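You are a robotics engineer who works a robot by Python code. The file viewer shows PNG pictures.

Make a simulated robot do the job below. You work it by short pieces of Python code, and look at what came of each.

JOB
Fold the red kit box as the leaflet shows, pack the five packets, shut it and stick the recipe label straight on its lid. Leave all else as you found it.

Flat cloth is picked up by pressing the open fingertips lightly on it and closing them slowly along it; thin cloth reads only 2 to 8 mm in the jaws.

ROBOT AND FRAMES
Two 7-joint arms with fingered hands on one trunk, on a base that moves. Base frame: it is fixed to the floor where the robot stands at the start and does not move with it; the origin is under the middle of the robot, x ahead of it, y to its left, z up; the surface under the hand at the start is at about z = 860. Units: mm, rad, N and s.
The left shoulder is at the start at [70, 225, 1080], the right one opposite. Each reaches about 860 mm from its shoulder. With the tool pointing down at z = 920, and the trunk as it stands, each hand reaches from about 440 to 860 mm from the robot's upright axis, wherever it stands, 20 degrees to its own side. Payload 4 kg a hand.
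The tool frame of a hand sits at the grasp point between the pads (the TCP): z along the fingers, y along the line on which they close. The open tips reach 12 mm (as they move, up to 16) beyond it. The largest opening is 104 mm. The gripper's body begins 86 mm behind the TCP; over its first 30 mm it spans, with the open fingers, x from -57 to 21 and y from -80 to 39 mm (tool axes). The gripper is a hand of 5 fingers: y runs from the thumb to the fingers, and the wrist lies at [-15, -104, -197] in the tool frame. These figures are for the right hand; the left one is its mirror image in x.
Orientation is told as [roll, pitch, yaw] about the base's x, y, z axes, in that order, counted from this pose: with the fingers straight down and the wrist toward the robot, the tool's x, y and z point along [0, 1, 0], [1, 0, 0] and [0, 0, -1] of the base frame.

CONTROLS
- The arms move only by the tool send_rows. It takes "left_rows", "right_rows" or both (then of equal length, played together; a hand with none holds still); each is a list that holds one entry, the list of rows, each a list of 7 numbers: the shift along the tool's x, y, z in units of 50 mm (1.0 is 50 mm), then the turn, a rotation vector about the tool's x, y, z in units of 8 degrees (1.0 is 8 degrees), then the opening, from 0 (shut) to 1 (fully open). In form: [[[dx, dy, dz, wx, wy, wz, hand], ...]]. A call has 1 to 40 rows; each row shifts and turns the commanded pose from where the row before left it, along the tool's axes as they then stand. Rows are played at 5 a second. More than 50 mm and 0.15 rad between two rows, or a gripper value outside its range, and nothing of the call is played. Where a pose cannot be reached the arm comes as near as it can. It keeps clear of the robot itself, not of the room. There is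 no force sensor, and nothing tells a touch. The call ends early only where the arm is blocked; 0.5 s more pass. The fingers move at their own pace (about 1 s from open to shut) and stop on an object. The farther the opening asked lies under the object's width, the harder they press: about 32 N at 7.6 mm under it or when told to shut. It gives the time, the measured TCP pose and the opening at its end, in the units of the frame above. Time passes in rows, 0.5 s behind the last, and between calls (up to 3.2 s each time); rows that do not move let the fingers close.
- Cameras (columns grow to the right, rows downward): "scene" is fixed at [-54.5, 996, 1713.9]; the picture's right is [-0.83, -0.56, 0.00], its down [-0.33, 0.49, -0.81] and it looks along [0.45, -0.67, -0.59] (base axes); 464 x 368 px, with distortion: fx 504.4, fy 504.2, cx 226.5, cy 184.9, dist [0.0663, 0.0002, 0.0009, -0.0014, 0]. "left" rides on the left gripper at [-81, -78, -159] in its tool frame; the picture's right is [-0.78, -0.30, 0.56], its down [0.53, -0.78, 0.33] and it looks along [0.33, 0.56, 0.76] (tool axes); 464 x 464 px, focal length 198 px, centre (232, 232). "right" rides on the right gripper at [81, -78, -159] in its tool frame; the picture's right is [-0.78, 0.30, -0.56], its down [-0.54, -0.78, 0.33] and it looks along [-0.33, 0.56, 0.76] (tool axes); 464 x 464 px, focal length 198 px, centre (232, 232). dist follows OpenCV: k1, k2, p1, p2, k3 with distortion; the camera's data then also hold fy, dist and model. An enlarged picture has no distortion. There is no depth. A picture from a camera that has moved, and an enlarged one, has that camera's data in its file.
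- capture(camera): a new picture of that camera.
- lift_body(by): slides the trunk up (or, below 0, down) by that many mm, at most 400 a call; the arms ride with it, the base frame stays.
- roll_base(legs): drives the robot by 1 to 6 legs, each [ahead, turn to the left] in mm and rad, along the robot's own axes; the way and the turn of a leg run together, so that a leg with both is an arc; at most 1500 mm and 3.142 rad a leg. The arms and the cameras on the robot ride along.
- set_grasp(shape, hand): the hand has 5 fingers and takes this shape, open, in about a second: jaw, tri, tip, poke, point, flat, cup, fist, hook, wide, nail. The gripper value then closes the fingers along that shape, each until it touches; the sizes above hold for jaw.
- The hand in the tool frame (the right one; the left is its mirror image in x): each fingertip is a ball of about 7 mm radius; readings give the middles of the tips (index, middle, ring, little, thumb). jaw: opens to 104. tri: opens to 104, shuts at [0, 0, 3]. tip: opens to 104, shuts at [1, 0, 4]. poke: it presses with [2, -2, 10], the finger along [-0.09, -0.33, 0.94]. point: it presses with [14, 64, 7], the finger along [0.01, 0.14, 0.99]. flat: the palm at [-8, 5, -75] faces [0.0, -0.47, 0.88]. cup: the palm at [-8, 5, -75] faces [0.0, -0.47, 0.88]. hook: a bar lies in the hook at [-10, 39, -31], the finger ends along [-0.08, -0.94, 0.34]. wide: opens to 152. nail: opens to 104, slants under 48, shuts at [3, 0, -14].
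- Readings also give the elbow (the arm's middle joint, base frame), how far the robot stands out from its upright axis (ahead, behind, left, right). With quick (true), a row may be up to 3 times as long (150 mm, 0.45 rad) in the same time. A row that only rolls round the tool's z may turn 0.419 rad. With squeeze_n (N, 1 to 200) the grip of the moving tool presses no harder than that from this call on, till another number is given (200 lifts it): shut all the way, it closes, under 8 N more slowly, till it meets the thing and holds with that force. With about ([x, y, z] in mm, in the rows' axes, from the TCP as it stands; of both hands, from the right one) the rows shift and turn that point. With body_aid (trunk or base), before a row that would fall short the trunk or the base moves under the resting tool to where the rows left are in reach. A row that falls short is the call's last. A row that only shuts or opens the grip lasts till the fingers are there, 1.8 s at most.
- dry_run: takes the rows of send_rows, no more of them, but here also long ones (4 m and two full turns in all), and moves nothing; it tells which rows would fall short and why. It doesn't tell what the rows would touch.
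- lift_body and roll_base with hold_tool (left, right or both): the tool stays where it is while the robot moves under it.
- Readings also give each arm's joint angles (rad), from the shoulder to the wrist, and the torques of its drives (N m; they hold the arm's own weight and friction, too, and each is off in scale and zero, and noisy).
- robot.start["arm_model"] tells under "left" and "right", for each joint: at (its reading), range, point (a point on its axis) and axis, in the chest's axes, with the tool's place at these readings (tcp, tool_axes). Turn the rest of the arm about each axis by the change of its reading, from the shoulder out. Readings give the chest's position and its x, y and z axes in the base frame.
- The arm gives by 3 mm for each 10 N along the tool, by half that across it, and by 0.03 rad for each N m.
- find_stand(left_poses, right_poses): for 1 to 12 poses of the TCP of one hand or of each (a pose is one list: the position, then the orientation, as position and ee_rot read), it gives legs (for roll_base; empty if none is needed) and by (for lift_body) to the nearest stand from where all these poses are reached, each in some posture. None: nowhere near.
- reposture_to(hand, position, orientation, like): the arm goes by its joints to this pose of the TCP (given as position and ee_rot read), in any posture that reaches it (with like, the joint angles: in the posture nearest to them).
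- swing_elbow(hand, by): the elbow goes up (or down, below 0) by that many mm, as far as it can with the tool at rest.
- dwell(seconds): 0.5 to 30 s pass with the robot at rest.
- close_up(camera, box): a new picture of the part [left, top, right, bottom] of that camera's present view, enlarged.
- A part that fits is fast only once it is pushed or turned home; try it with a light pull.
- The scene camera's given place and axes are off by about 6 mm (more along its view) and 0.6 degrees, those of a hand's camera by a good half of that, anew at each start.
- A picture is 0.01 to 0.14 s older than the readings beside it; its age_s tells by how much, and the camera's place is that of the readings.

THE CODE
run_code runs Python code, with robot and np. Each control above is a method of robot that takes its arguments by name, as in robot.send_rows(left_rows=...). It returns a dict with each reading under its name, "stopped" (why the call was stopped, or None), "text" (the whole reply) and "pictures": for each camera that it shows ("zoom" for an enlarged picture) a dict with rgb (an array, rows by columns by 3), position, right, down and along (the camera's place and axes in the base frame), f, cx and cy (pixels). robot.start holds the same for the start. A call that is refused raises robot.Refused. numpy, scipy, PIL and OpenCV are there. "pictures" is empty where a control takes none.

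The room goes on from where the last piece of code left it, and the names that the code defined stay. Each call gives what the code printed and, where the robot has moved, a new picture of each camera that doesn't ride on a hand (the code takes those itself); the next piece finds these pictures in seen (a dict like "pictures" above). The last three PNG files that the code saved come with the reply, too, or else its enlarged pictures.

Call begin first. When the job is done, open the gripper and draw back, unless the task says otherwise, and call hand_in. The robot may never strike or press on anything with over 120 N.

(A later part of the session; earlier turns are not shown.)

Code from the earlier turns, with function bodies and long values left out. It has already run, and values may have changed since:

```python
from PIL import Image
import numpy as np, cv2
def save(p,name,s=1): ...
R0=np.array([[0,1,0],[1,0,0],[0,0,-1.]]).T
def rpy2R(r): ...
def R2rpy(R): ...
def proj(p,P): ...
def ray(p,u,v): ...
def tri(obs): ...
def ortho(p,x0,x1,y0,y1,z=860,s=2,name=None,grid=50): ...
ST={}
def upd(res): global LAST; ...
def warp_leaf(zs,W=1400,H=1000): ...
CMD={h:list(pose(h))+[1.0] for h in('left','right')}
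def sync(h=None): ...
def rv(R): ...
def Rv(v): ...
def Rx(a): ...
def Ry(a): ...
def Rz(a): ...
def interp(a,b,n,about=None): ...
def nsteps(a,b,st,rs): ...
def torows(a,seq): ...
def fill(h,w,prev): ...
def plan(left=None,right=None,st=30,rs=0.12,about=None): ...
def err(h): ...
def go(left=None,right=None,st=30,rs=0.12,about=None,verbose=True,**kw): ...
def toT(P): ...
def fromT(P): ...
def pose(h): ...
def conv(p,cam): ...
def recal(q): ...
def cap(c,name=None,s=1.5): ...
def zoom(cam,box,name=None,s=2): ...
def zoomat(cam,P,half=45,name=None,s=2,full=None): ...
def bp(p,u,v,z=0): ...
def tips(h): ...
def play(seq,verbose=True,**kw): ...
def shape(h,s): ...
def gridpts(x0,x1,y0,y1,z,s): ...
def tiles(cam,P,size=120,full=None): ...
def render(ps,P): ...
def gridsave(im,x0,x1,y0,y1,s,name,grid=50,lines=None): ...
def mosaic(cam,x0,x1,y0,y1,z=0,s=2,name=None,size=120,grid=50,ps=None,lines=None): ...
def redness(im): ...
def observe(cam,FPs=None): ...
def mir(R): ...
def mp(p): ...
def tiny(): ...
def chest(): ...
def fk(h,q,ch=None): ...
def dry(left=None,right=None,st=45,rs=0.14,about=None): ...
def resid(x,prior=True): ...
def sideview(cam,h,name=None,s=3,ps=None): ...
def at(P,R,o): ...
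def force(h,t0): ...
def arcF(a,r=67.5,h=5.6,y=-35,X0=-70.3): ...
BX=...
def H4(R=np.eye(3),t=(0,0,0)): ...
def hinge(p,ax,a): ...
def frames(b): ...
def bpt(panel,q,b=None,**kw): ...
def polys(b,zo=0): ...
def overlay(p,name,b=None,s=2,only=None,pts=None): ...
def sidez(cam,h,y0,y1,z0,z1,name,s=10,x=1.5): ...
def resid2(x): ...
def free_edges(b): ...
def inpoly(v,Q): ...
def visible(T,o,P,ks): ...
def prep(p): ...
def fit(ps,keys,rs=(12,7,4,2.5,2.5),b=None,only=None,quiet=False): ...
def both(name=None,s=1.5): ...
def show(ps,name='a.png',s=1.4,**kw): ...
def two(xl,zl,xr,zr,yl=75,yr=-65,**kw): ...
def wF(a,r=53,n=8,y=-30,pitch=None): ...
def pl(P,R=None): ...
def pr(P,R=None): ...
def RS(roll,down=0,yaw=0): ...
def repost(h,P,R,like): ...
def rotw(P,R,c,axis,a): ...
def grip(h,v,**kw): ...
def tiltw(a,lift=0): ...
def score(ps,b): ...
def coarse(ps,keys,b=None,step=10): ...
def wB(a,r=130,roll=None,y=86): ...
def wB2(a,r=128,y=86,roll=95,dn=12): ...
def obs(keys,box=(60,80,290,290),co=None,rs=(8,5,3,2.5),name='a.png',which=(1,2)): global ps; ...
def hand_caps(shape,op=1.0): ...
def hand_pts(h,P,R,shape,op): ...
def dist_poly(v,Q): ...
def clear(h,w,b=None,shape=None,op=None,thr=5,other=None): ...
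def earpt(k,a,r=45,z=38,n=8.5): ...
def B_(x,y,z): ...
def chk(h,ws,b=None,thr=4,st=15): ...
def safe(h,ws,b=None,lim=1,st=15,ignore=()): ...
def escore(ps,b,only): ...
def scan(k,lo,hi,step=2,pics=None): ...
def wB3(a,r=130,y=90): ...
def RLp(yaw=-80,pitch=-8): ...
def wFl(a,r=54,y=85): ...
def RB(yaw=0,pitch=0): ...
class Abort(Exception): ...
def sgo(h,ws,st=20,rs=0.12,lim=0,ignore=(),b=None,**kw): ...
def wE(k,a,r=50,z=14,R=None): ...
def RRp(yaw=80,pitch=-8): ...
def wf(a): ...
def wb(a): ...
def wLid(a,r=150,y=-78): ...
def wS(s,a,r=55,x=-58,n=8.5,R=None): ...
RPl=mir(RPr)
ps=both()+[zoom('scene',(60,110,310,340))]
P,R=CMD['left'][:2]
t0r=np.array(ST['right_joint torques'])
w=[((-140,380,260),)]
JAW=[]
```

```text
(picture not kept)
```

```python
def fing(phi,d=48,S=90):
    a=np.radians(phi); s2=np.array([6*np.sin(a/2),67.5+6*np.cos(a/2)])
    f=s2+d*np.array([np.sin(a),np.cos(a)])+8.3*np.array([-np.cos(a),np.sin(a)])
    b=np.radians(90-S); return np.array([f[0]*np.cos(b)-f[1]*np.sin(b),f[0]*np.sin(b)+f[1]*np.cos(b)])
def jawpose(side,f,t,x=-11):
    s=1 if side=='L' else -1; f=np.asarray(f,float); t=np.asarray(t,float); d=f-t; L=np.linalg.norm(d)
    R=Rz(BX['yaw']-90*s)@Ry(-np.degrees(np.arctan2(d[1],d[0])))@R0; m=(f+t)/2
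    return (B_(x,s*(107.5-m[0]),m[1])-R@[0,0,3.5],R,float(np.clip((L-14.5)/104,0,1)))
def thumb(phi,f):
    if phi<=60:
        p=np.radians(np.interp(phi,[0,30,60],[50,48,42])); L=np.interp(phi,[0,30,60],[76,76,72]); return f-L*np.array([np.cos(p),np.sin(p)])
    return np.array([np.interp(phi,[60,75,90],[-13,-9,-8.3]),np.interp(phi,[60,75,90,120,135,150,165,180],[56,53,50,42,37,32,27,22])])
def wRoll(side,phi,S=90,d=48):
    f=fing(phi,d,S); return jawpose(side,f,thumb(phi,f))
def bstate(side,phi,S=90): return dict(BX,**{'S'+side:S,'s1'+side:phi/2,'s2'+side:phi/2})
obs(['x','y','yaw','SR','SL','F','B'],box=(60,110,310,340),name=None)
for S,phi in((55,0),(66,0),(80,0),(90,0),(90,30),(90,60),(90,90),(90,120),(90,150),(90,180)):
    w=wRoll('L',phi,S); print(S,phi,w[0].round(),round(w[2],2),clear('left',w,bstate('L',phi,max(S,66))))
w=wRoll('L',0,55); w0=[(w[0]+[0,40,60],w[1],w[2]),w]
print(dry(left=w0+[wRoll('L',p) for p in range(0,181,30)])); tiny()
```

```text
{'x': -44.7, 'y': 6.5, 'yaw': -2.9, 'SR': 63.5, 'SL': 64.6, 'F': 90.2, 'B': 82.8} n 832 med 0.78
55 0 [-45. 218.  68.] 0.59 
66 0 [-46. 198.  81.] 0.59 idx-s2L:0 mid-s2L:0 ring-s2L:2
80 0 [-47. 171.  91.] 0.59 idx-s2L:0 mid-s2L:0 ring-s2L:2
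90 0 [-49. 150.  95.] 0.59 idx-s2L:0 mid-s2L:0 ring-s2L:3
90 30 [-50. 124.  93.] 0.59 idx-s2L:0 mid-s2L:0 ring-s2L:3
90 60 [-51. 103.  82.] 0.55 mid-s2L:-1 idx-s2L:0 ring-s2L:3
90 90 [-51.  94.  68.] 0.51 mid-s2L:-1 idx-s2L:0 thumb-SL:1 ring-s2L:3
90 120 [-51.  94.  51.] 0.44 mid-s2L:-1 idx-s2L:0 thumb-SL:1 ring-s2L:2
90 150 [-51. 100.  35.] 0.3 idx-s2L:0 mid-s2L:0 thumb-SL:1 ring-s2L:2
90 180 [-50. 111.  24.] 0.08 idx-eFL:-1 mid-eFL:0 ring-s2L:0 idx-s2L:0 mid-s2L:0 thumb-SL:1 ring-eBL:2 lit-s2L:2 lit-eBL:4 mid-eBL:4
ok
at 644 s; pictures: scene, t.png
```

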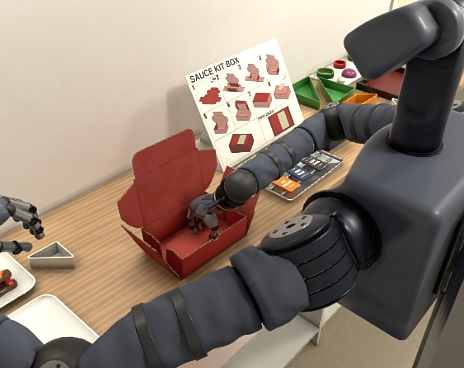

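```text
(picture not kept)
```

```python
sgo('left',w0,st=25); print(toT(ST['left_elbow']),ST['left_joint angles'])
go(left=[wRoll('L',0,S) for S in (65,75,83,90)]+[wRoll('L',p) for p in (10,20,30,45,60)],st=6)
BX.update(bstate('L',60)); obs(['x','y','yaw','SL','s1L','s2L'],box=(60,110,310,340),which=(0,1))
```

```text
[-322.97  427.09  173.5 ] [0.559, 0.67, -0.506, 1.051, 2.323, -1.595, -1.723]
left [-49.1 101.8  81.4] err [ 1.8 -1.3 -1. ] [-0.  -0.2  0.2] w 57.7
{'x': -43.9, 'y': 5.4, 'yaw': -2.8, 'SL': 92.4, 's1L': 0.2, 's2L': 59.0} n 678 med 0.82
at 652 s; pictures: scene, a.png
```

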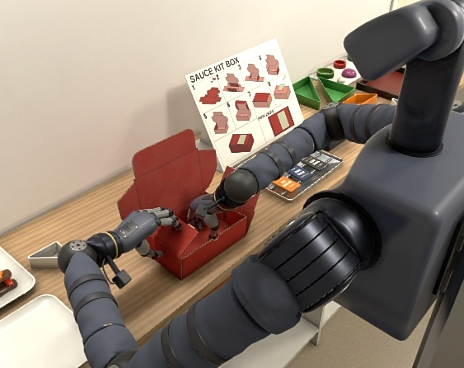

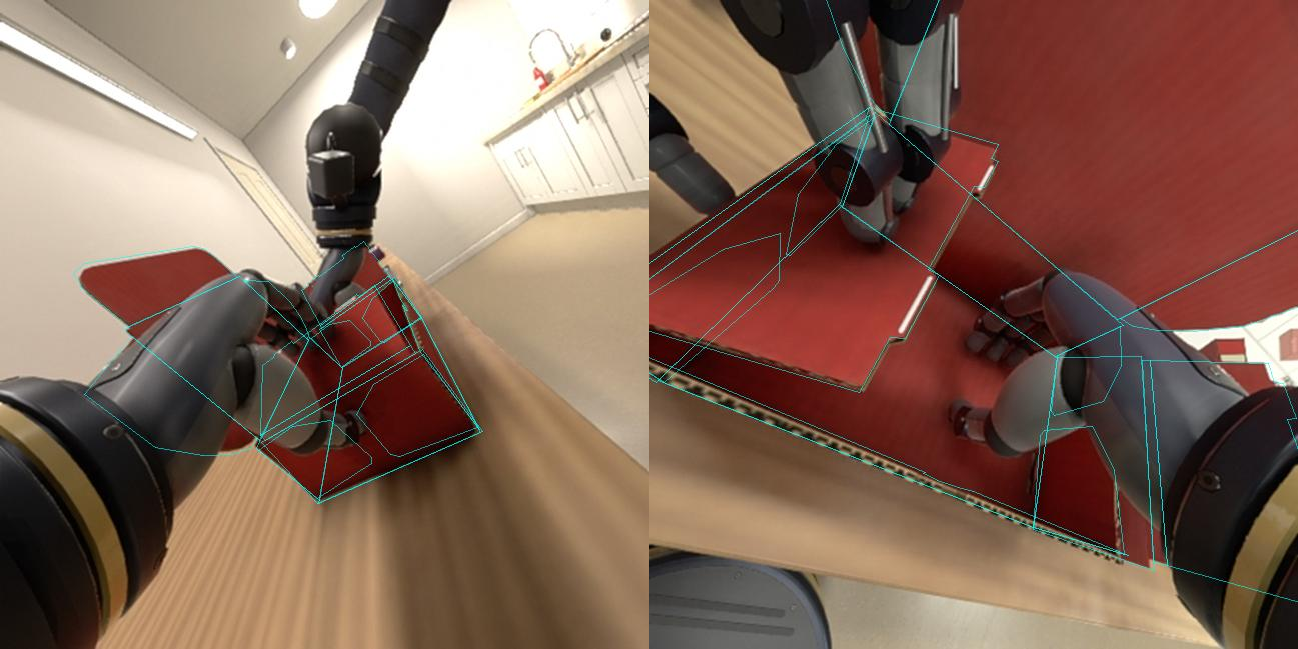

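```python
z1=zoomat('left',bpt('s1L',(-60,178)),39); z2=zoomat('right',bpt('s1L',(-50,178)),60)
def side(ims,name='a.png',s=1.4):
    ims=[Image.fromarray(i['rgb']) for i in ims]; ims=[i.resize((int(i.width*s),int(i.height*s)),Image.LANCZOS) for i in ims]
    I=Image.new('RGB',(sum(i.width for i in ims),max(i.height for i in ims))); x=0
    for i in ims: I.paste(i,(x,0)); x+=i.width
    I=Image.fromarray((255*(np.asarray(I)/255.)**0.75).astype(np.uint8)); I.save(name)
side([z1,z2])
```

```text
at 652 s; pictures: a.png
```

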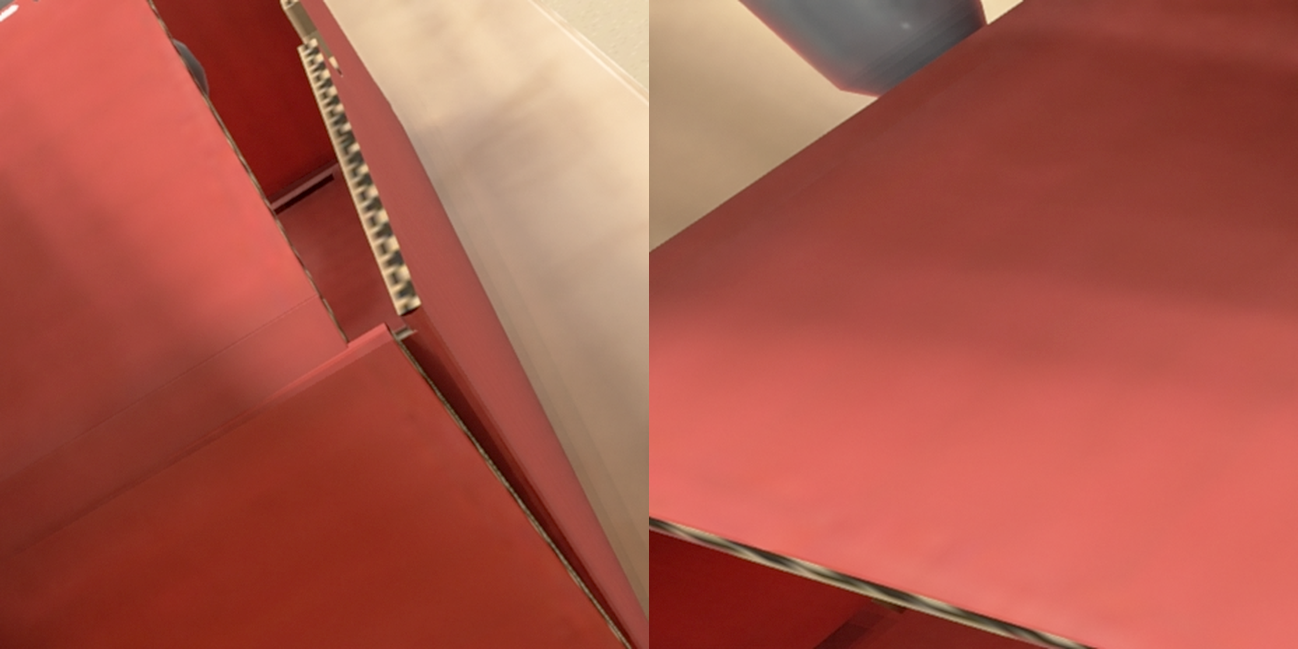

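```python
BX.update(SL=90,s1L=50,s2L=10)
go(left=[wRoll('L',p) for p in (70,80,90,100,110,118,125)],st=4); print(ST['left_fingertips'])
BX.update(s1L=90,s2L=35); obs(['x','y','yaw','SL','s1L','s2L'],box=(60,110,310,340),which=(0,1))
z1=zoomat('left',bpt('s1L',(-60,178)),50); z2=zoomat('right',bpt('s1L',(-55,178)),60); side([z1,z2],'b.png')
```

```text
left [-50.2  92.7  48.9] err [ 0.5 -0.6  0.5] [-0.3 -0.1  0.2] w 44.1
[[-6.4, 28.3, 3.6], [11.6, 31.7, 3.8], [27.0, 26.0, 0.4], [43.4, 27.0, -12.2], [0.4, -30.1, 3.4]]
{'x': -44.5, 'y': 6.5, 'yaw': -3.4, 'SL': 90.8, 's1L': 138.7, 's2L': -21.4} n 647 med 0.74
at 655 s; pictures: scene, a.png, b.png
```

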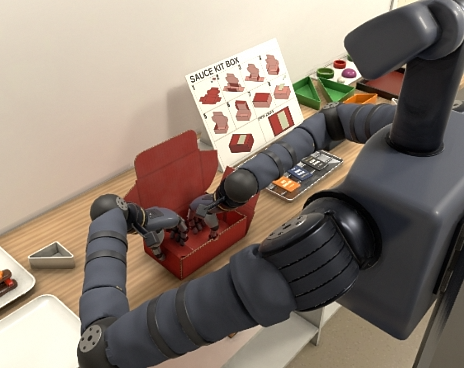

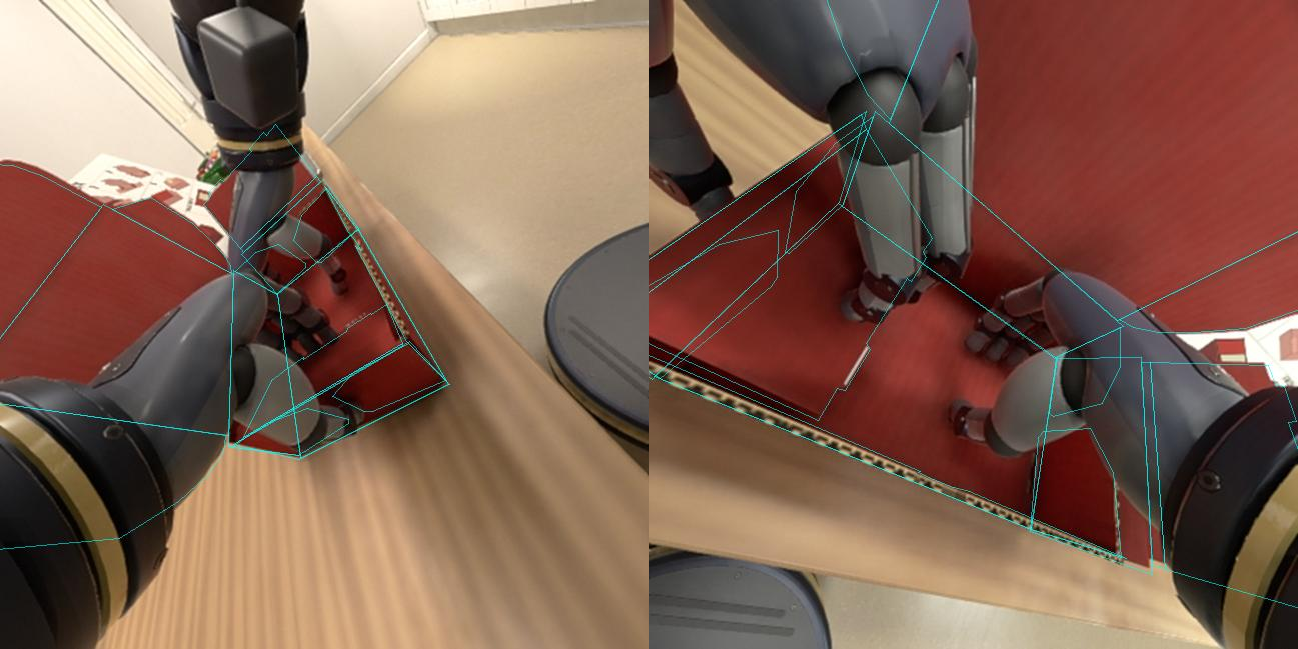

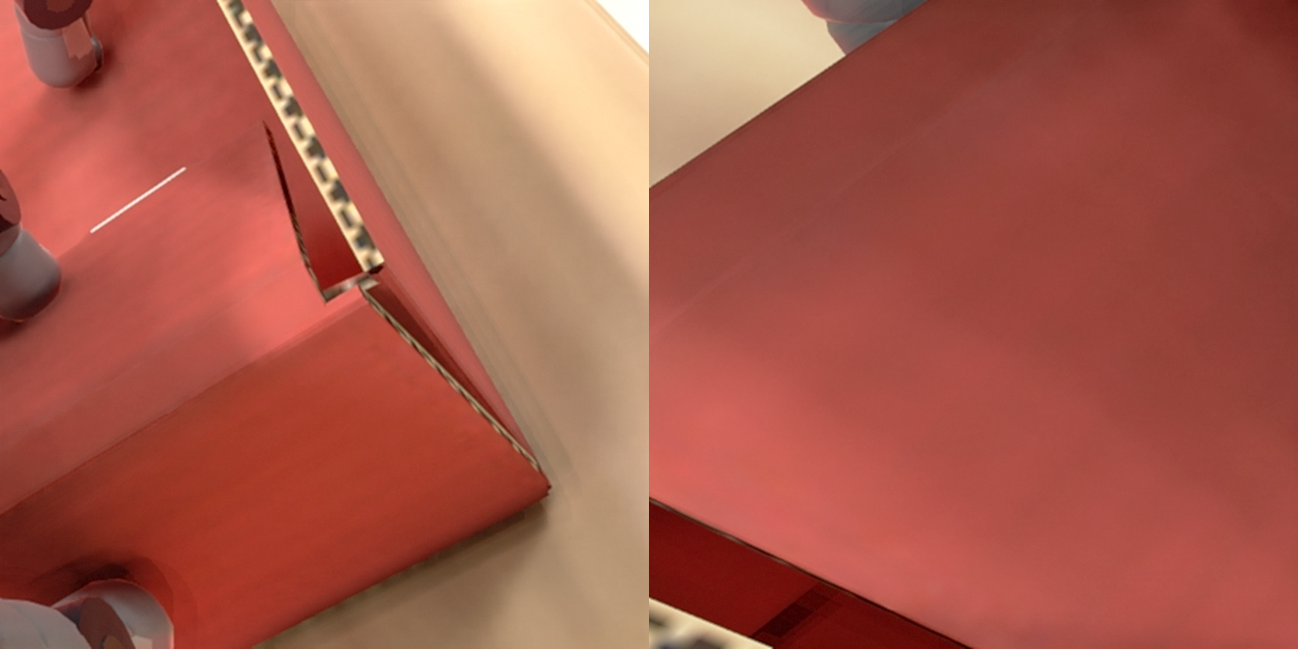

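```python
BX.update(SL=90,s1L=105,s2L=15)
go(left=[wRoll('L',p) for p in (132,139,146,152,158)],st=3); print(ST['left_fingertips'],ST['left_gripper_width'],CMD['left'][2]*104)
BX.update(s1L=105,s2L=48); obs(['x','y','yaw','SL','s2L'],box=(60,110,310,340),name=None)
z1=zoomat('left',bpt('s1L',(-60,178)),50); z2=zoomat('right',B_(-20,85,20),85); side([z1,z2],'b.png')
```

```text
left [-49.2 106.1  33.9] err [0.7 3.4 2.1] [ 0.1 -0.4  0.1] w 24.7
[[-6.1, 17.0, 2.9], [10.7, 17.7, 2.7], [26.9, 17.1, -0.8], [43.6, 18.1, -12.2], [0.0, -15.2, 1.9]] 24.7 25.420942039132086
{'x': -43.1, 'y': 6.8, 'yaw': -3.5, 'SL': 90.9, 's2L': 47.8} n 565 med 0.89
at 658 s; pictures: scene, b.png
```

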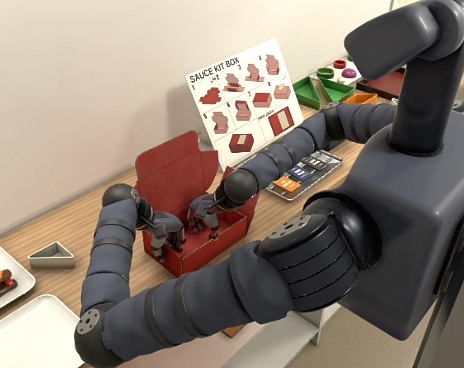

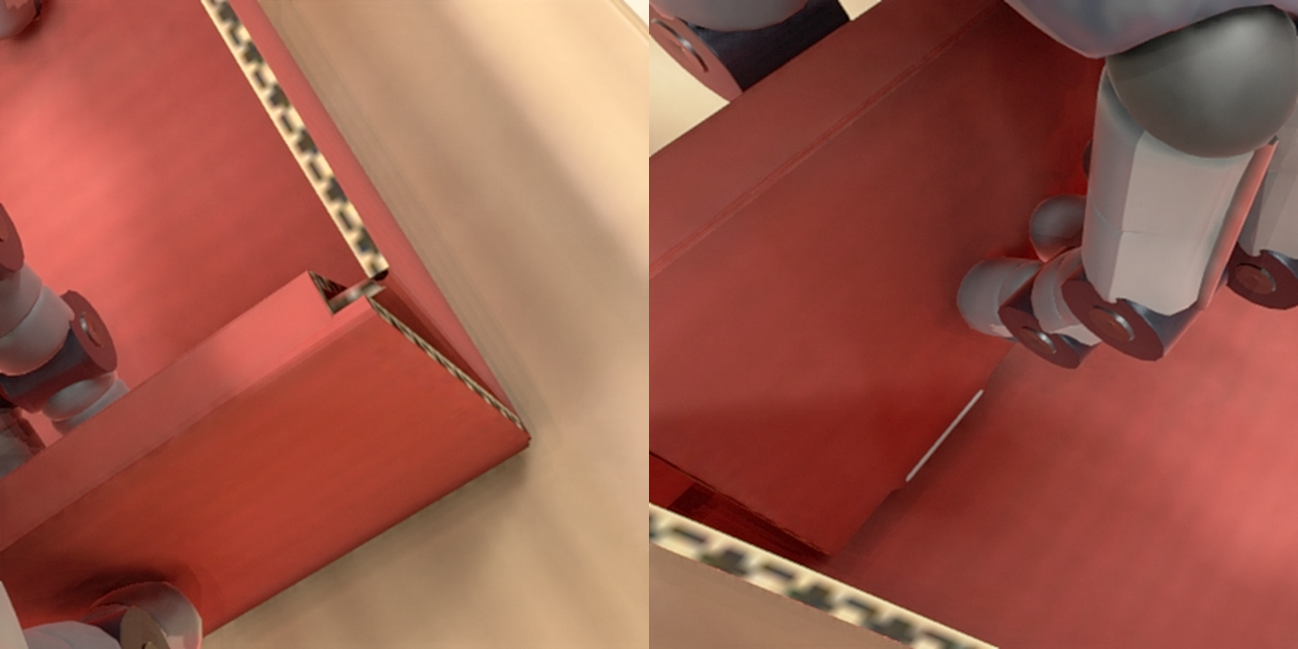

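```python
def sh(w,d): return (w[0]+frames(BX)['base'][:3,:3]@np.asarray(d,float),w[1],w[2])
go(left=[sh(wRoll('L',p),(0,1.5,0)) for p in (163,168,172,176,180)],st=2); print(ST['left_fingertips'],ST['left_gripper_width'],CMD['left'][2]*104)
z1=zoomat('left',bpt('s1L',(-60,178)),50); z2=zoomat('right',B_(-20,100,15),70); side([z1,z2],'a.png')
grip('left',0.0,squeeze_n=28); upd(robot.dwell(seconds=1)); print(ST['left_fingertips'],ST['left_gripper_width'])
z1=zoomat('left',bpt('s1L',(-60,178)),50); z2=zoomat('right',B_(-20,100,15),70); side([z1,z2],'b.png')
```

```text
left [-46.7 112.2  28.5] err [ 1.1 -0.7  4.3] [-0.4  0.   0.1] w 11.7
[[-6.8, 11.2, 3.7], [10.5, 11.4, 2.0], [26.8, 11.2, 0.4], [42.0, 11.1, -12.6], [0.1, -8.0, 0.5]] 11.7 8.237853900489387
left [-46.7 112.   28.5] err [ 1.  -0.9  4.3] [-0.4  0.   0.1] w 11.2
[[-8.0, 10.2, 2.5], [10.1, 10.1, 2.2], [26.7, 10.0, -0.1], [43.1, 9.8, -11.8], [-0.5, -7.2, 0.8]] 10.3
at 662 s; pictures: scene, a.png, b.png
```

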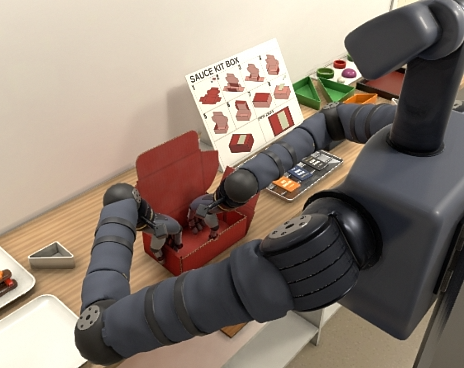

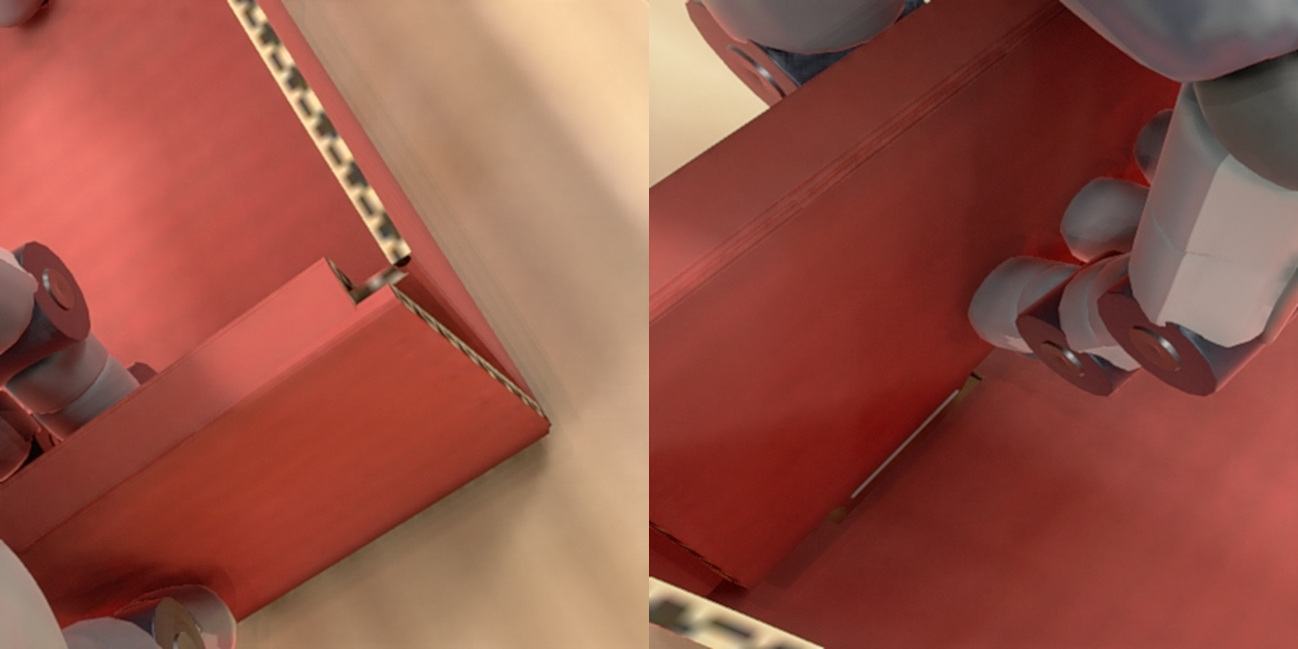

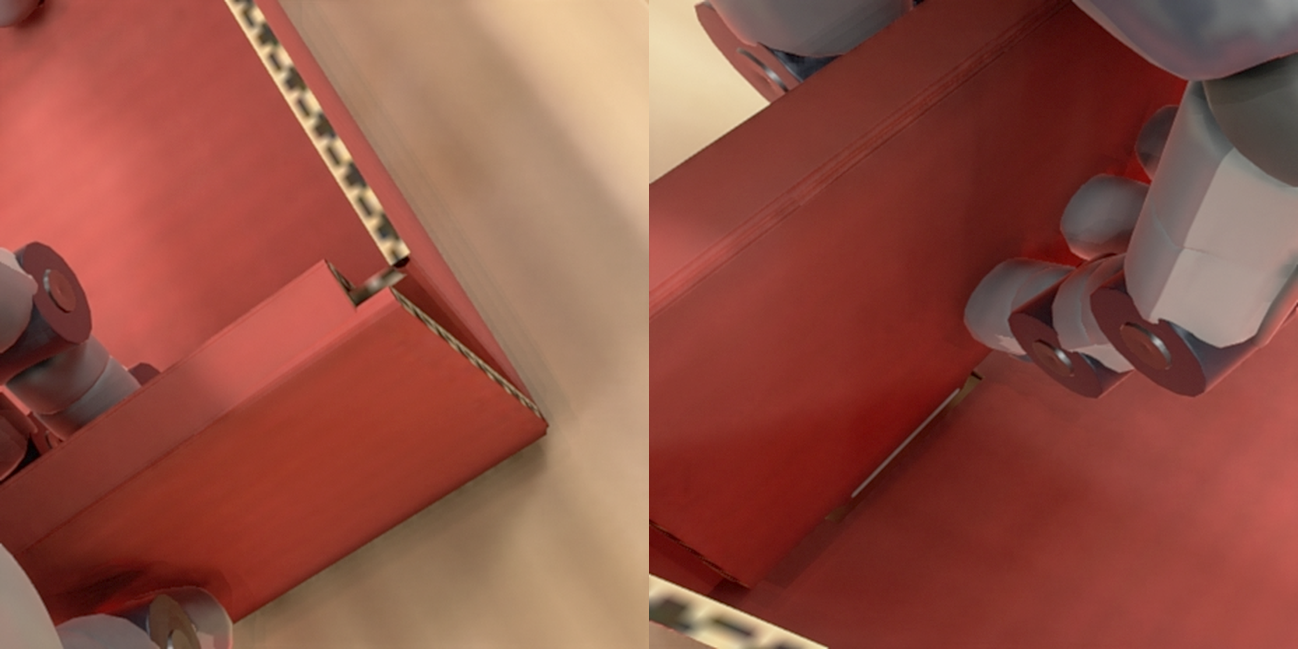

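```python
grip('left',0.3); upd(robot.dwell(seconds=1))
BX.update(SL=90,s1L=90,s2L=90)
P,R,_=CMD['left']; go(left=[(P+[0,0,20],R,0.3),(P+[0,5,80],R,0.3)],st=10)
z1=zoomat('left',B_(-20,100,40),85); z2=zoomat('right',B_(0,100,20),85); side([z1,z2],'b.png')
obs(['x','y','yaw','SL','F','B'],box=(60,110,310,340),name=None)
```

```text
left [-48.6 113.6  23.7] err [-0.9  0.8 -0.5] [-0.2  0.2  0.1] w 32.6
left [-48.4 117.4 105.1] err [-0.7 -0.5  0.9] [-0.2  0.1  0.1] w 32.6
{'x': -41.9, 'y': 5.0, 'yaw': -3.1, 'SL': 90.9, 'F': 88.3, 'B': 86.3} n 606 med 0.7
at 667 s; pictures: scene, b.png
```

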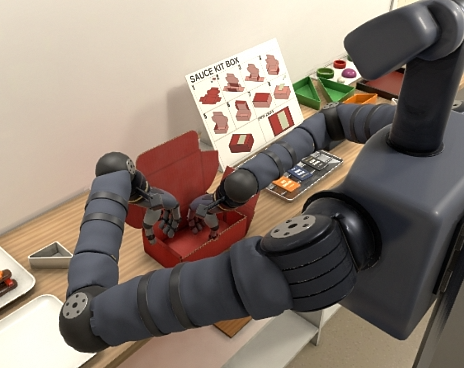

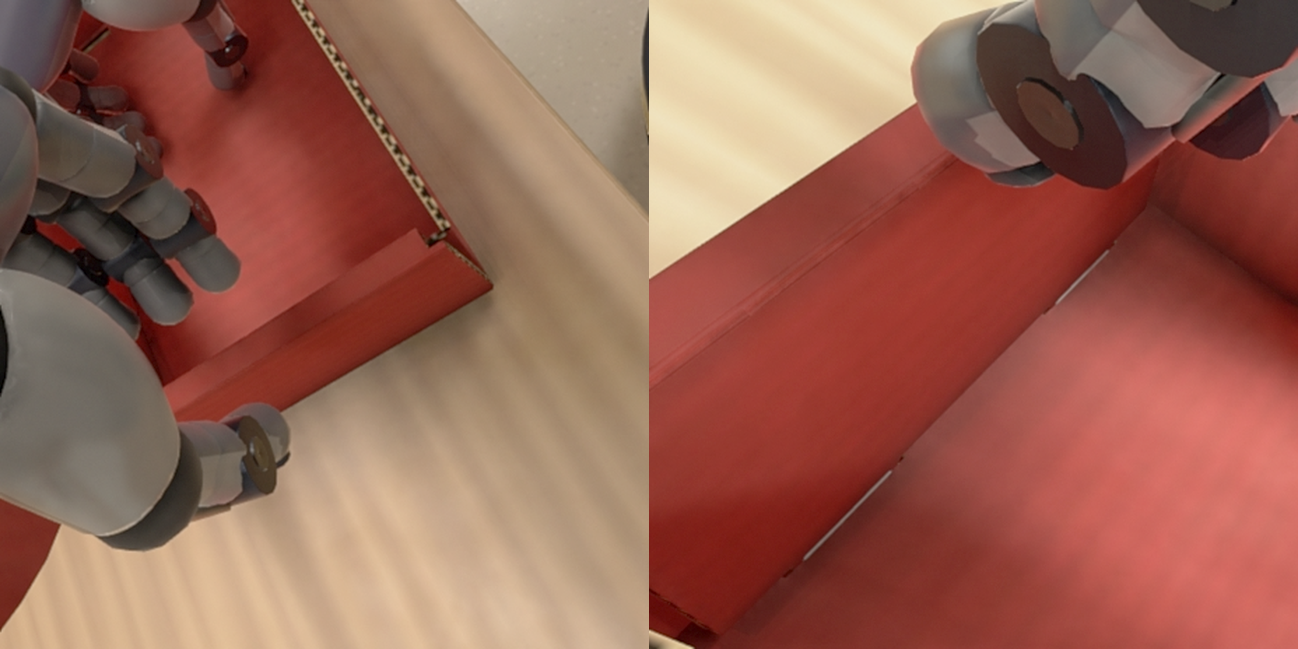

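```python
sgo('left',[(CMD['left'][0]+[-20,90,50],Rz(-60)@R0,0.35),((-90,230,170),Rz(-25)@R0,0.35)],st=30)
go(right=[(B_(0,-28,20),RB(),0.4)],st=5,verbose=False)
sgo('right',[(B_(-3,-28,130),RB(),0.35),(B_(-30,-120,215),RB(30,-5),0.35),(B_(-15,-270,200),RB(85,-35),0.55)],st=30,rs=0.14)
print(ST['right_joint angles'],toT(ST['right_elbow']))
obs(['x','y','yaw','SR','F','B','lid','dR'],box=(60,110,310,340),name=None)
sgo('left',[(B_(-10,35,120),RB(),0.35),(B_(0,28,22),RB(),0.4)],st=25)
upd(robot.dwell(seconds=.5)); t0=np.array(ST['left_joint torques'])
go(left=[(B_(1,28,5),RB(),0.4)],st=4); print(force('left',t0))
obs(['x','y','yaw','SR','F','B','lid','dR'],box=(60,110,310,340),which=(0,1))
for S,phi in((55,0),(90,0),(90,60),(90,90),(90,120),(90,180)):
    w=wRoll('R',phi,S); print(S,phi,w[0].round(),round(w[2],2),clear('right',w,bstate('R',phi,max(S,64)),thr=0))
w=wRoll('R',0,55); w0=[(w[0]+[0,-30,60],w[1],w[2]),w]
print(dry(right=w0+[wRoll('R',p) for p in range(0,181,30)]))
```

```text
[1.066, 1.316, -1.223, 1.632, 2.731, -1.11, -1.569] [-381.18 -536.15  347.9 ]
{'x': -42.3, 'y': 6.8, 'yaw': -3.6, 'SR': 63.4, 'F': 87.3, 'B': 83.3, 'lid': 3.5, 'dR': 1.0} n 950 med 0.88
left [-37.1  34.6  13.9] err [ 2.4 -0.1  8.9] [-0.4 -0.3  0.1] w 43.1
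[-2.41  3.61 19.1 ]
{'x': -43.0, 'y': 6.7, 'yaw': -3.4, 'SR': 63.4, 'F': 91.3, 'B': 82.5, 'lid': 4.5, 'dR': 1.4} n 717 med 0.71
55 0 [ -67. -203.   68.] 0.59 
90 0 [ -63. -135.   95.] 0.59 mid-s2R:0
90 60 [-60. -89.  82.] 0.55 mid-s2R:-1 idx-s2R:0
90 90 [-59. -80.  68.] 0.51 mid-s2R:-1 idx-s2R:0
90 120 [-59. -79.  51.] 0.44 mid-s2R:-1 idx-s2R:0
90 180 [-60. -97.  24.] 0.08 idx-eFR:-2 mid-eFR:-1 ring-eBR:-1 idx-s2R:0 mid-s2R:0
ok
at 681 s; pictures: scene, a.png
```

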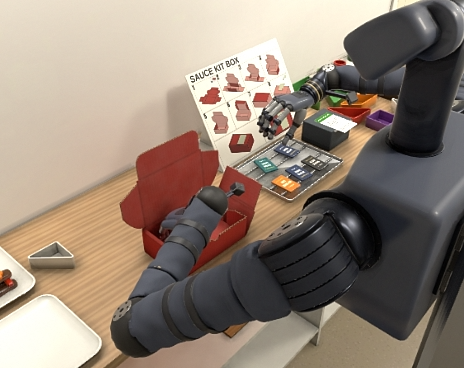

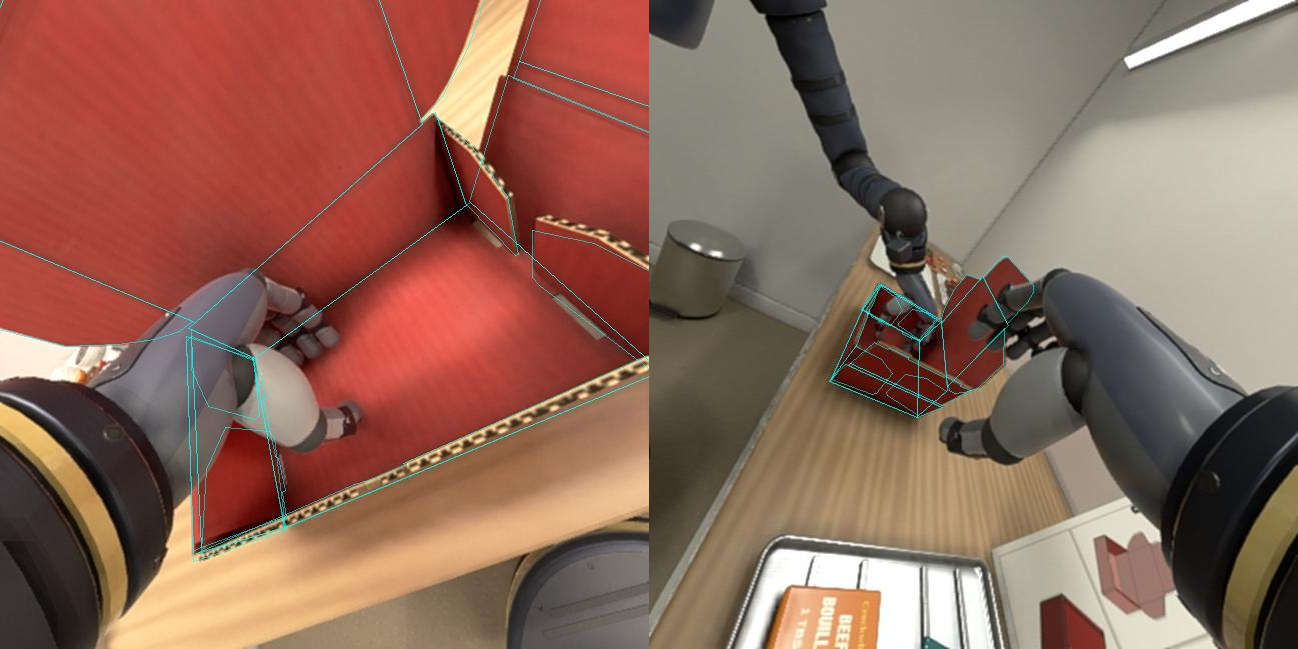

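```python
sgo('right',w0,st=25); print(toT(ST['right_elbow']),ST['right_joint angles'])
go(right=[wRoll('R',0,S) for S in (65,75,83,90)]+[wRoll('R',p) for p in (10,20,30,45,60)],st=6)
BX.update(SR=91,s1R=50,s2R=10); obs(['x','y','yaw','s2R'],box=(60,110,310,340),name=None)
if abs(BX['s2R']-10)>15: show(ps[:2]); raise Abort
go(right=[wRoll('R',p) for p in (70,80,90,100,110,118,125)],st=4)
BX.update(SR=91,s1R=105,s2R=15); obs(['x','y','yaw','s2R'],box=(60,110,310,340),which=(0,1))
```

```text
[-355.52 -472.57  211.  ] [0.532, 0.904, -0.812, 1.297, 2.655, -1.279, -1.854]
right [-59.8 -87.5  82.7] err [-0.   1.1  0.3] [ 0.2 -0.4 -0.1] w 57.5
{'x': -43.2, 'y': 6.4, 'yaw': -3.4, 's2R': 7.8} n 569 med 0.72
right [-59.4 -80.4  49.7] err [-0.  -0.2  1.3] [-0.   0.  -0.2] w 42.1
{'x': -43.4, 'y': 6.0, 'yaw': -3.5, 's2R': 16.9} n 529 med 0.82
at 692 s; pictures: scene, a.png
```

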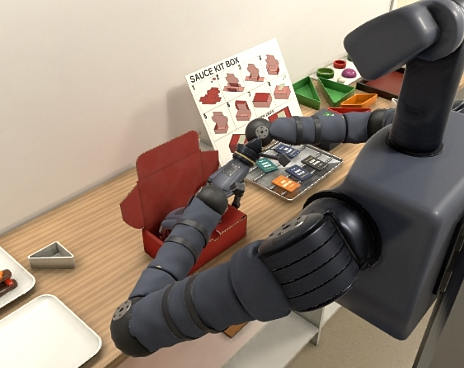

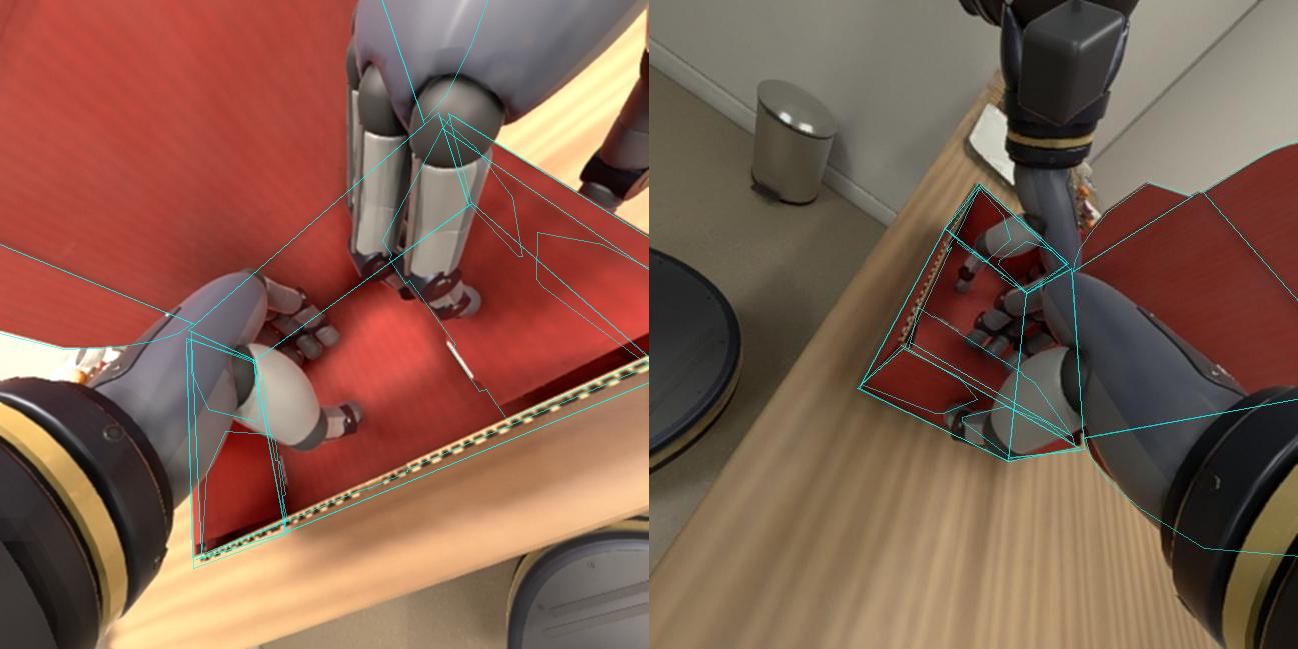

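```python
go(right=[wRoll('R',p) for p in (132,139,146,152,158)],st=3); e=err('right')[0]
go(right=[sh(wRoll('R',p),(0,np.clip(e[1]*0.5,-1.5,0),0)) for p in (163,168,172,176,180)],st=2); print(ST['right_fingertips'])
grip('right',0.0,squeeze_n=28); upd(robot.dwell(seconds=1)); print(ST['right_gripper_width'])
z1=zoomat('left',B_(-20,-100,15),70)
grip('right',0.3); upd(robot.dwell(seconds=1))
BX.update(SR=90,s1R=90,s2R=90)
P,R,_=CMD['right']; go(right=[(P+[0,0,20],R,0.3),(P+[0,-5,80],R,0.3),(P+[0,-60,120],R,0.3)],st=10)
z2=zoomat('left',B_(0,-100,20),85); side([z1,z2],'b.png')
```

```text
right [-59.9 -91.4  34.4] err [ 0.2 -2.5  2.6] [ 0.  -0.1 -0.2] w 25.5
right [-60.3 -92.6  34.5] err [ 0.4  6.  10.3] [ 1.  -0.7  0.6] w 21.0
[[5.7, 15.8, 3.0], [-12.0, 18.1, 2.6], [-27.1, 15.9, 0.2], [-43.7, 15.4, -12.5], [-1.5, -14.8, 2.4]]
right [-59.8 -93.   34.3] err [ 0.8  5.6 10.1] [ 1.1 -0.8  0.5] w 20.6
20.8
right [-59.8 -96.7  26.8] err [0.8 1.8 2.6] [ 0.3 -0.3  0.3] w 33.1
right [ -61.7 -158.7  143.9] err [-1.  -0.2 -0.3] [-0.  -0.2  0.2] w 29.9
at 705 s; pictures: scene, b.png
```

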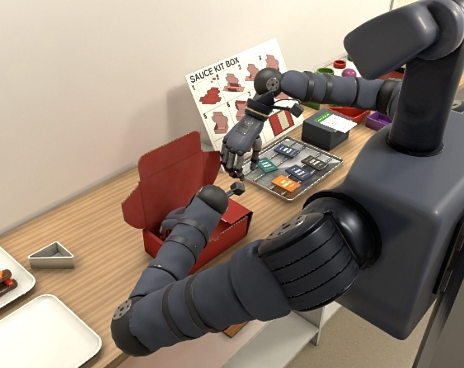

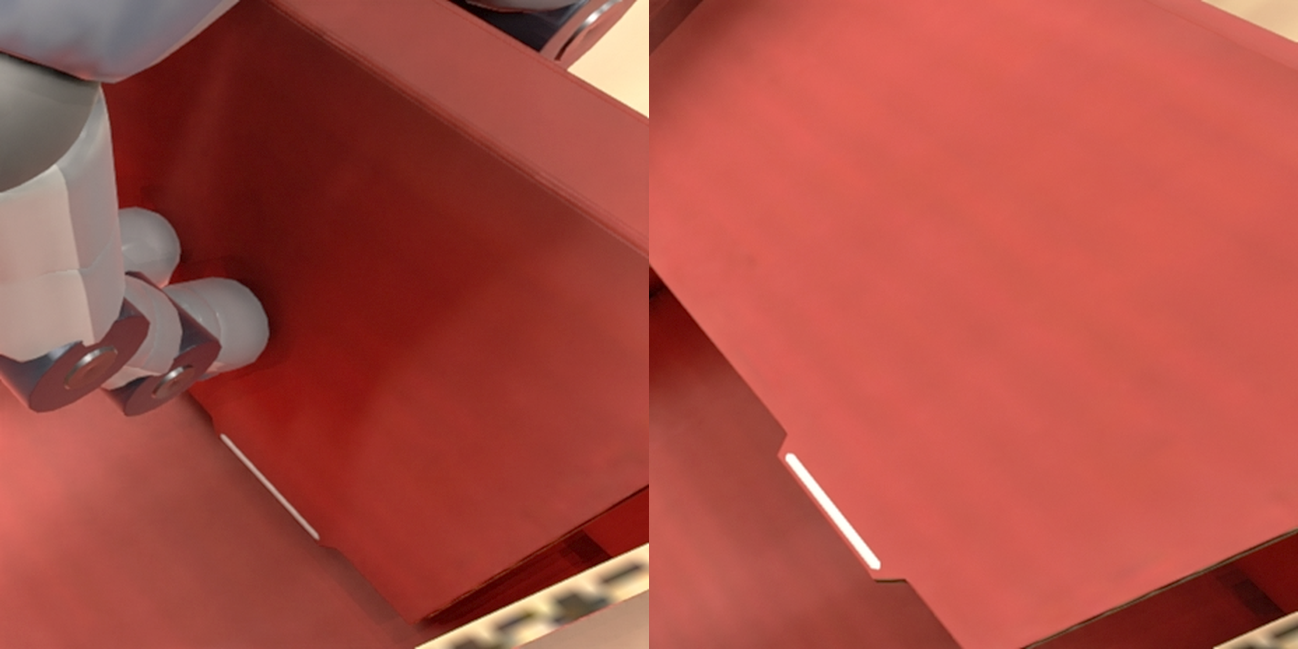

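```python
BX.update(SR=78,s1R=85,s2R=35); ps=both()+[zoom('scene',(60,110,310,340))]
best=max(((escore(ps,dict(BX,SR=S,s1R=85,s2R=s2),['SR','s1R','s2R']),S,s2) for S in range(62,92,3) for s2 in range(10,70,4)))
print(best); BX.update(SR=best[1],s2R=best[2]); fit(ps,['x','y','yaw','SR','s2R','F','B'],rs=(4,2.5)); show(ps[:2])
```

```text
(np.float32(47.194405), 71, 26)
{'x': -43.7, 'y': 4.5, 'yaw': -3.5, 'SR': 72.6, 's2R': 24.9, 'F': 90.8, 'B': 83.9} n 615 med 0.82
at 705 s; pictures: a.png
```

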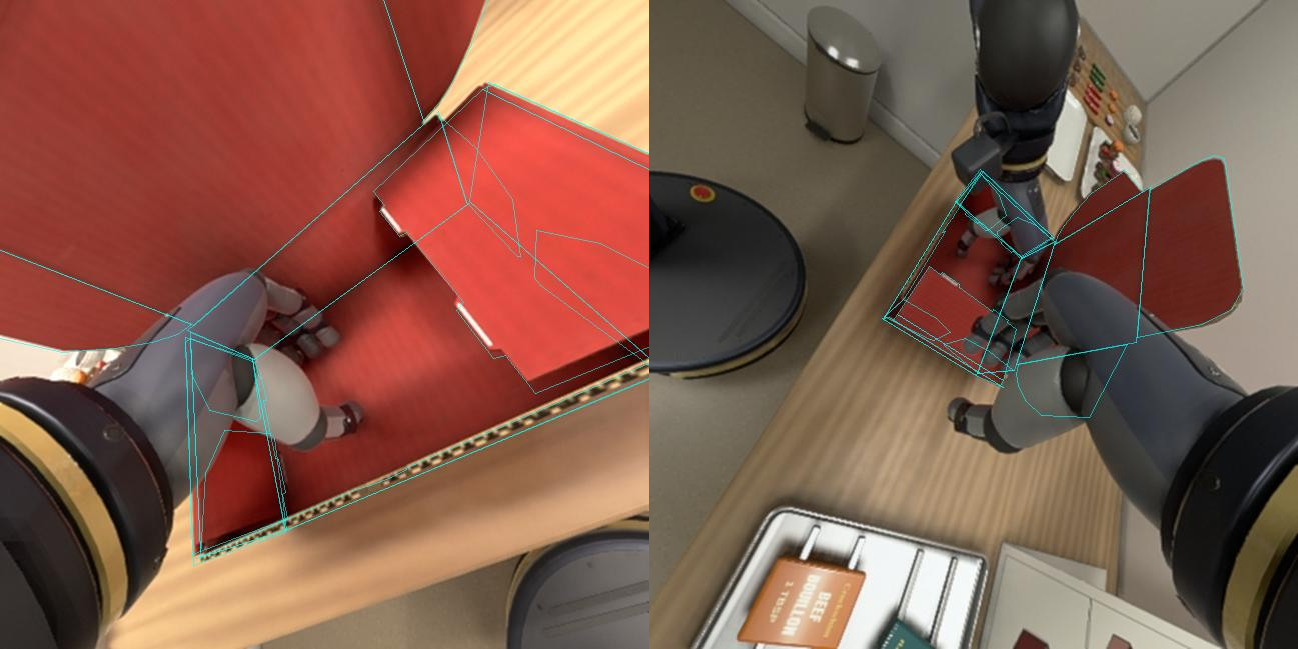

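```python
BX.update(y=5.5,F=89)
w0=[jawpose('R',(30,135),(-42,100)),jawpose('R',(42,90),(-34,50))]
sgo('right',w0,st=15)
def wR2(p,d,tz,tu=-9): return jawpose('R',fing(p,d),(tu,tz))
go(right=[wR2(88,48,48,-20),wR2(92,50,47),wR2(105,52,43),wR2(120,53,38),wR2(132,54,33),wR2(142,54,29),wR2(150,54,27)],st=3); print(ST['right_fingertips'])
z0=zoomat('left',B_(-20,-90,15),75)
for f,t in (((34,27),(-9,27.5)),((28,28),(-9,28.5)),((22,29),(-9,29.5)),((17,30),(-9,30.5)),((13,30.5),(-9,31))):
    go(right=[jawpose('R',f,t)],st=2)
z1=zoomat('left',B_(-20,-100,15),70); side([z0,z1],'b.png')
```

```text
right [-60.6 -86.7  29.2] err [-0.3 -1.1 -1. ] [ 0.2 -0.1  0.1] w 31.5
[[5.9, 20.9, 3.1], [-11.3, 23.5, 3.7], [-27.6, 20.0, -0.2], [-42.9, 21.0, -11.7], [1.0, -20.3, 2.8]]
right [-61.5 -91.8  29. ] err [-1.  -3.2 -1.7] [ 0.2 -0.1  0.1] w 27.8
right [-61.  -91.4  31.7] err [-0.3  0.2 -0. ] [ 0.5 -0.   0.1] w 22.4
right [-61.5 -98.1  30.4] err [-0.6 -3.5 -2.3] [-0.2 -0.2  0.1] w 17.3
right [-61.5 -98.7  30.3] err [-0.5 -1.6 -3.4] [-0.2 -0.3  0.1] w 14.4
right [-61.7 -99.2  31.2] err [-0.6 -0.1 -3. ] [ 0.3 -0.   0.2] w 9.7
at 717 s; pictures: scene, b.png
```

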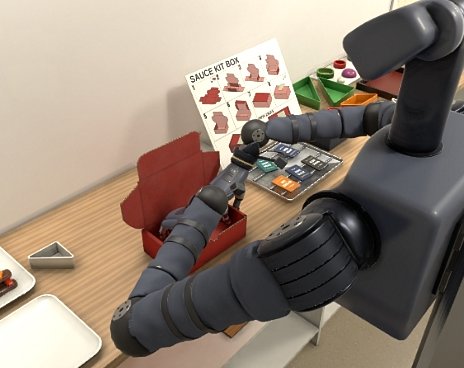

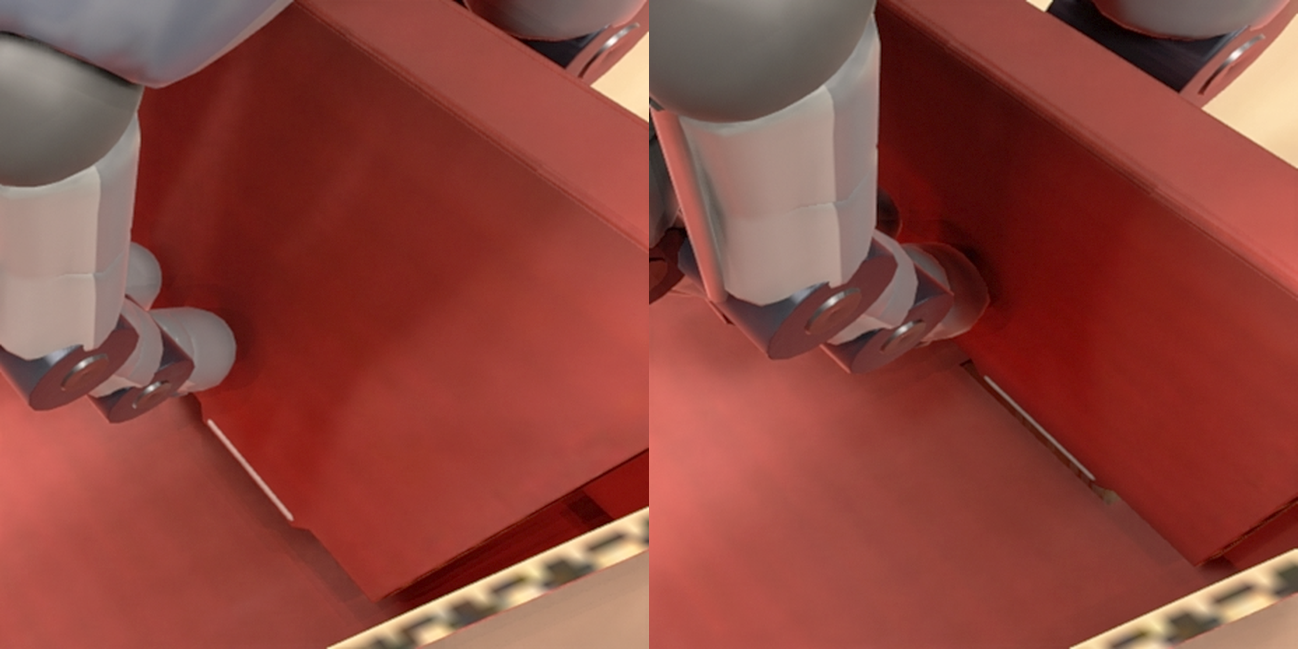

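```python
grip('right',0.0,squeeze_n=28)
P,R,_=CMD['right']; go(right=[(P+[0,0,-8],R,0.0)],st=2); upd(robot.dwell(seconds=1))
z1=zoomat('left',B_(-20,-100,15),70)
grip('right',0.3); upd(robot.dwell(seconds=1))
BX.update(SR=90,s1R=90,s2R=90)
P,R,_=CMD['right']; go(right=[(P+[0,0,20],R,0.3),(P+[0,-5,80],R,0.3),(P+[0,-60,120],R,0.3)],st=10)
z2=zoomat('left',B_(0,-100,20),85); side([z1,z2],'b.png')
```

```text
right [-63.6 -98.9  31.2] err [-2.5  0.2 -3. ] [ 0.3 -0.1  0.5] w 7.2
right [-60.3 -97.9  31. ] err [0.8 1.2 4.8] [ 0.5 -0.7  0.1] w 6.3
right [ -62.  -100.7   25.9] err [-0.9 -1.6 -0.3] [ 0.2 -0.2  0.1] w 32.2
right [ -61.4 -161.1  146. ] err [-0.3 -2.1 -0.2] [ 0.3 -0.1  0.2] w 32.2
at 726 s; pictures: scene, b.png
```

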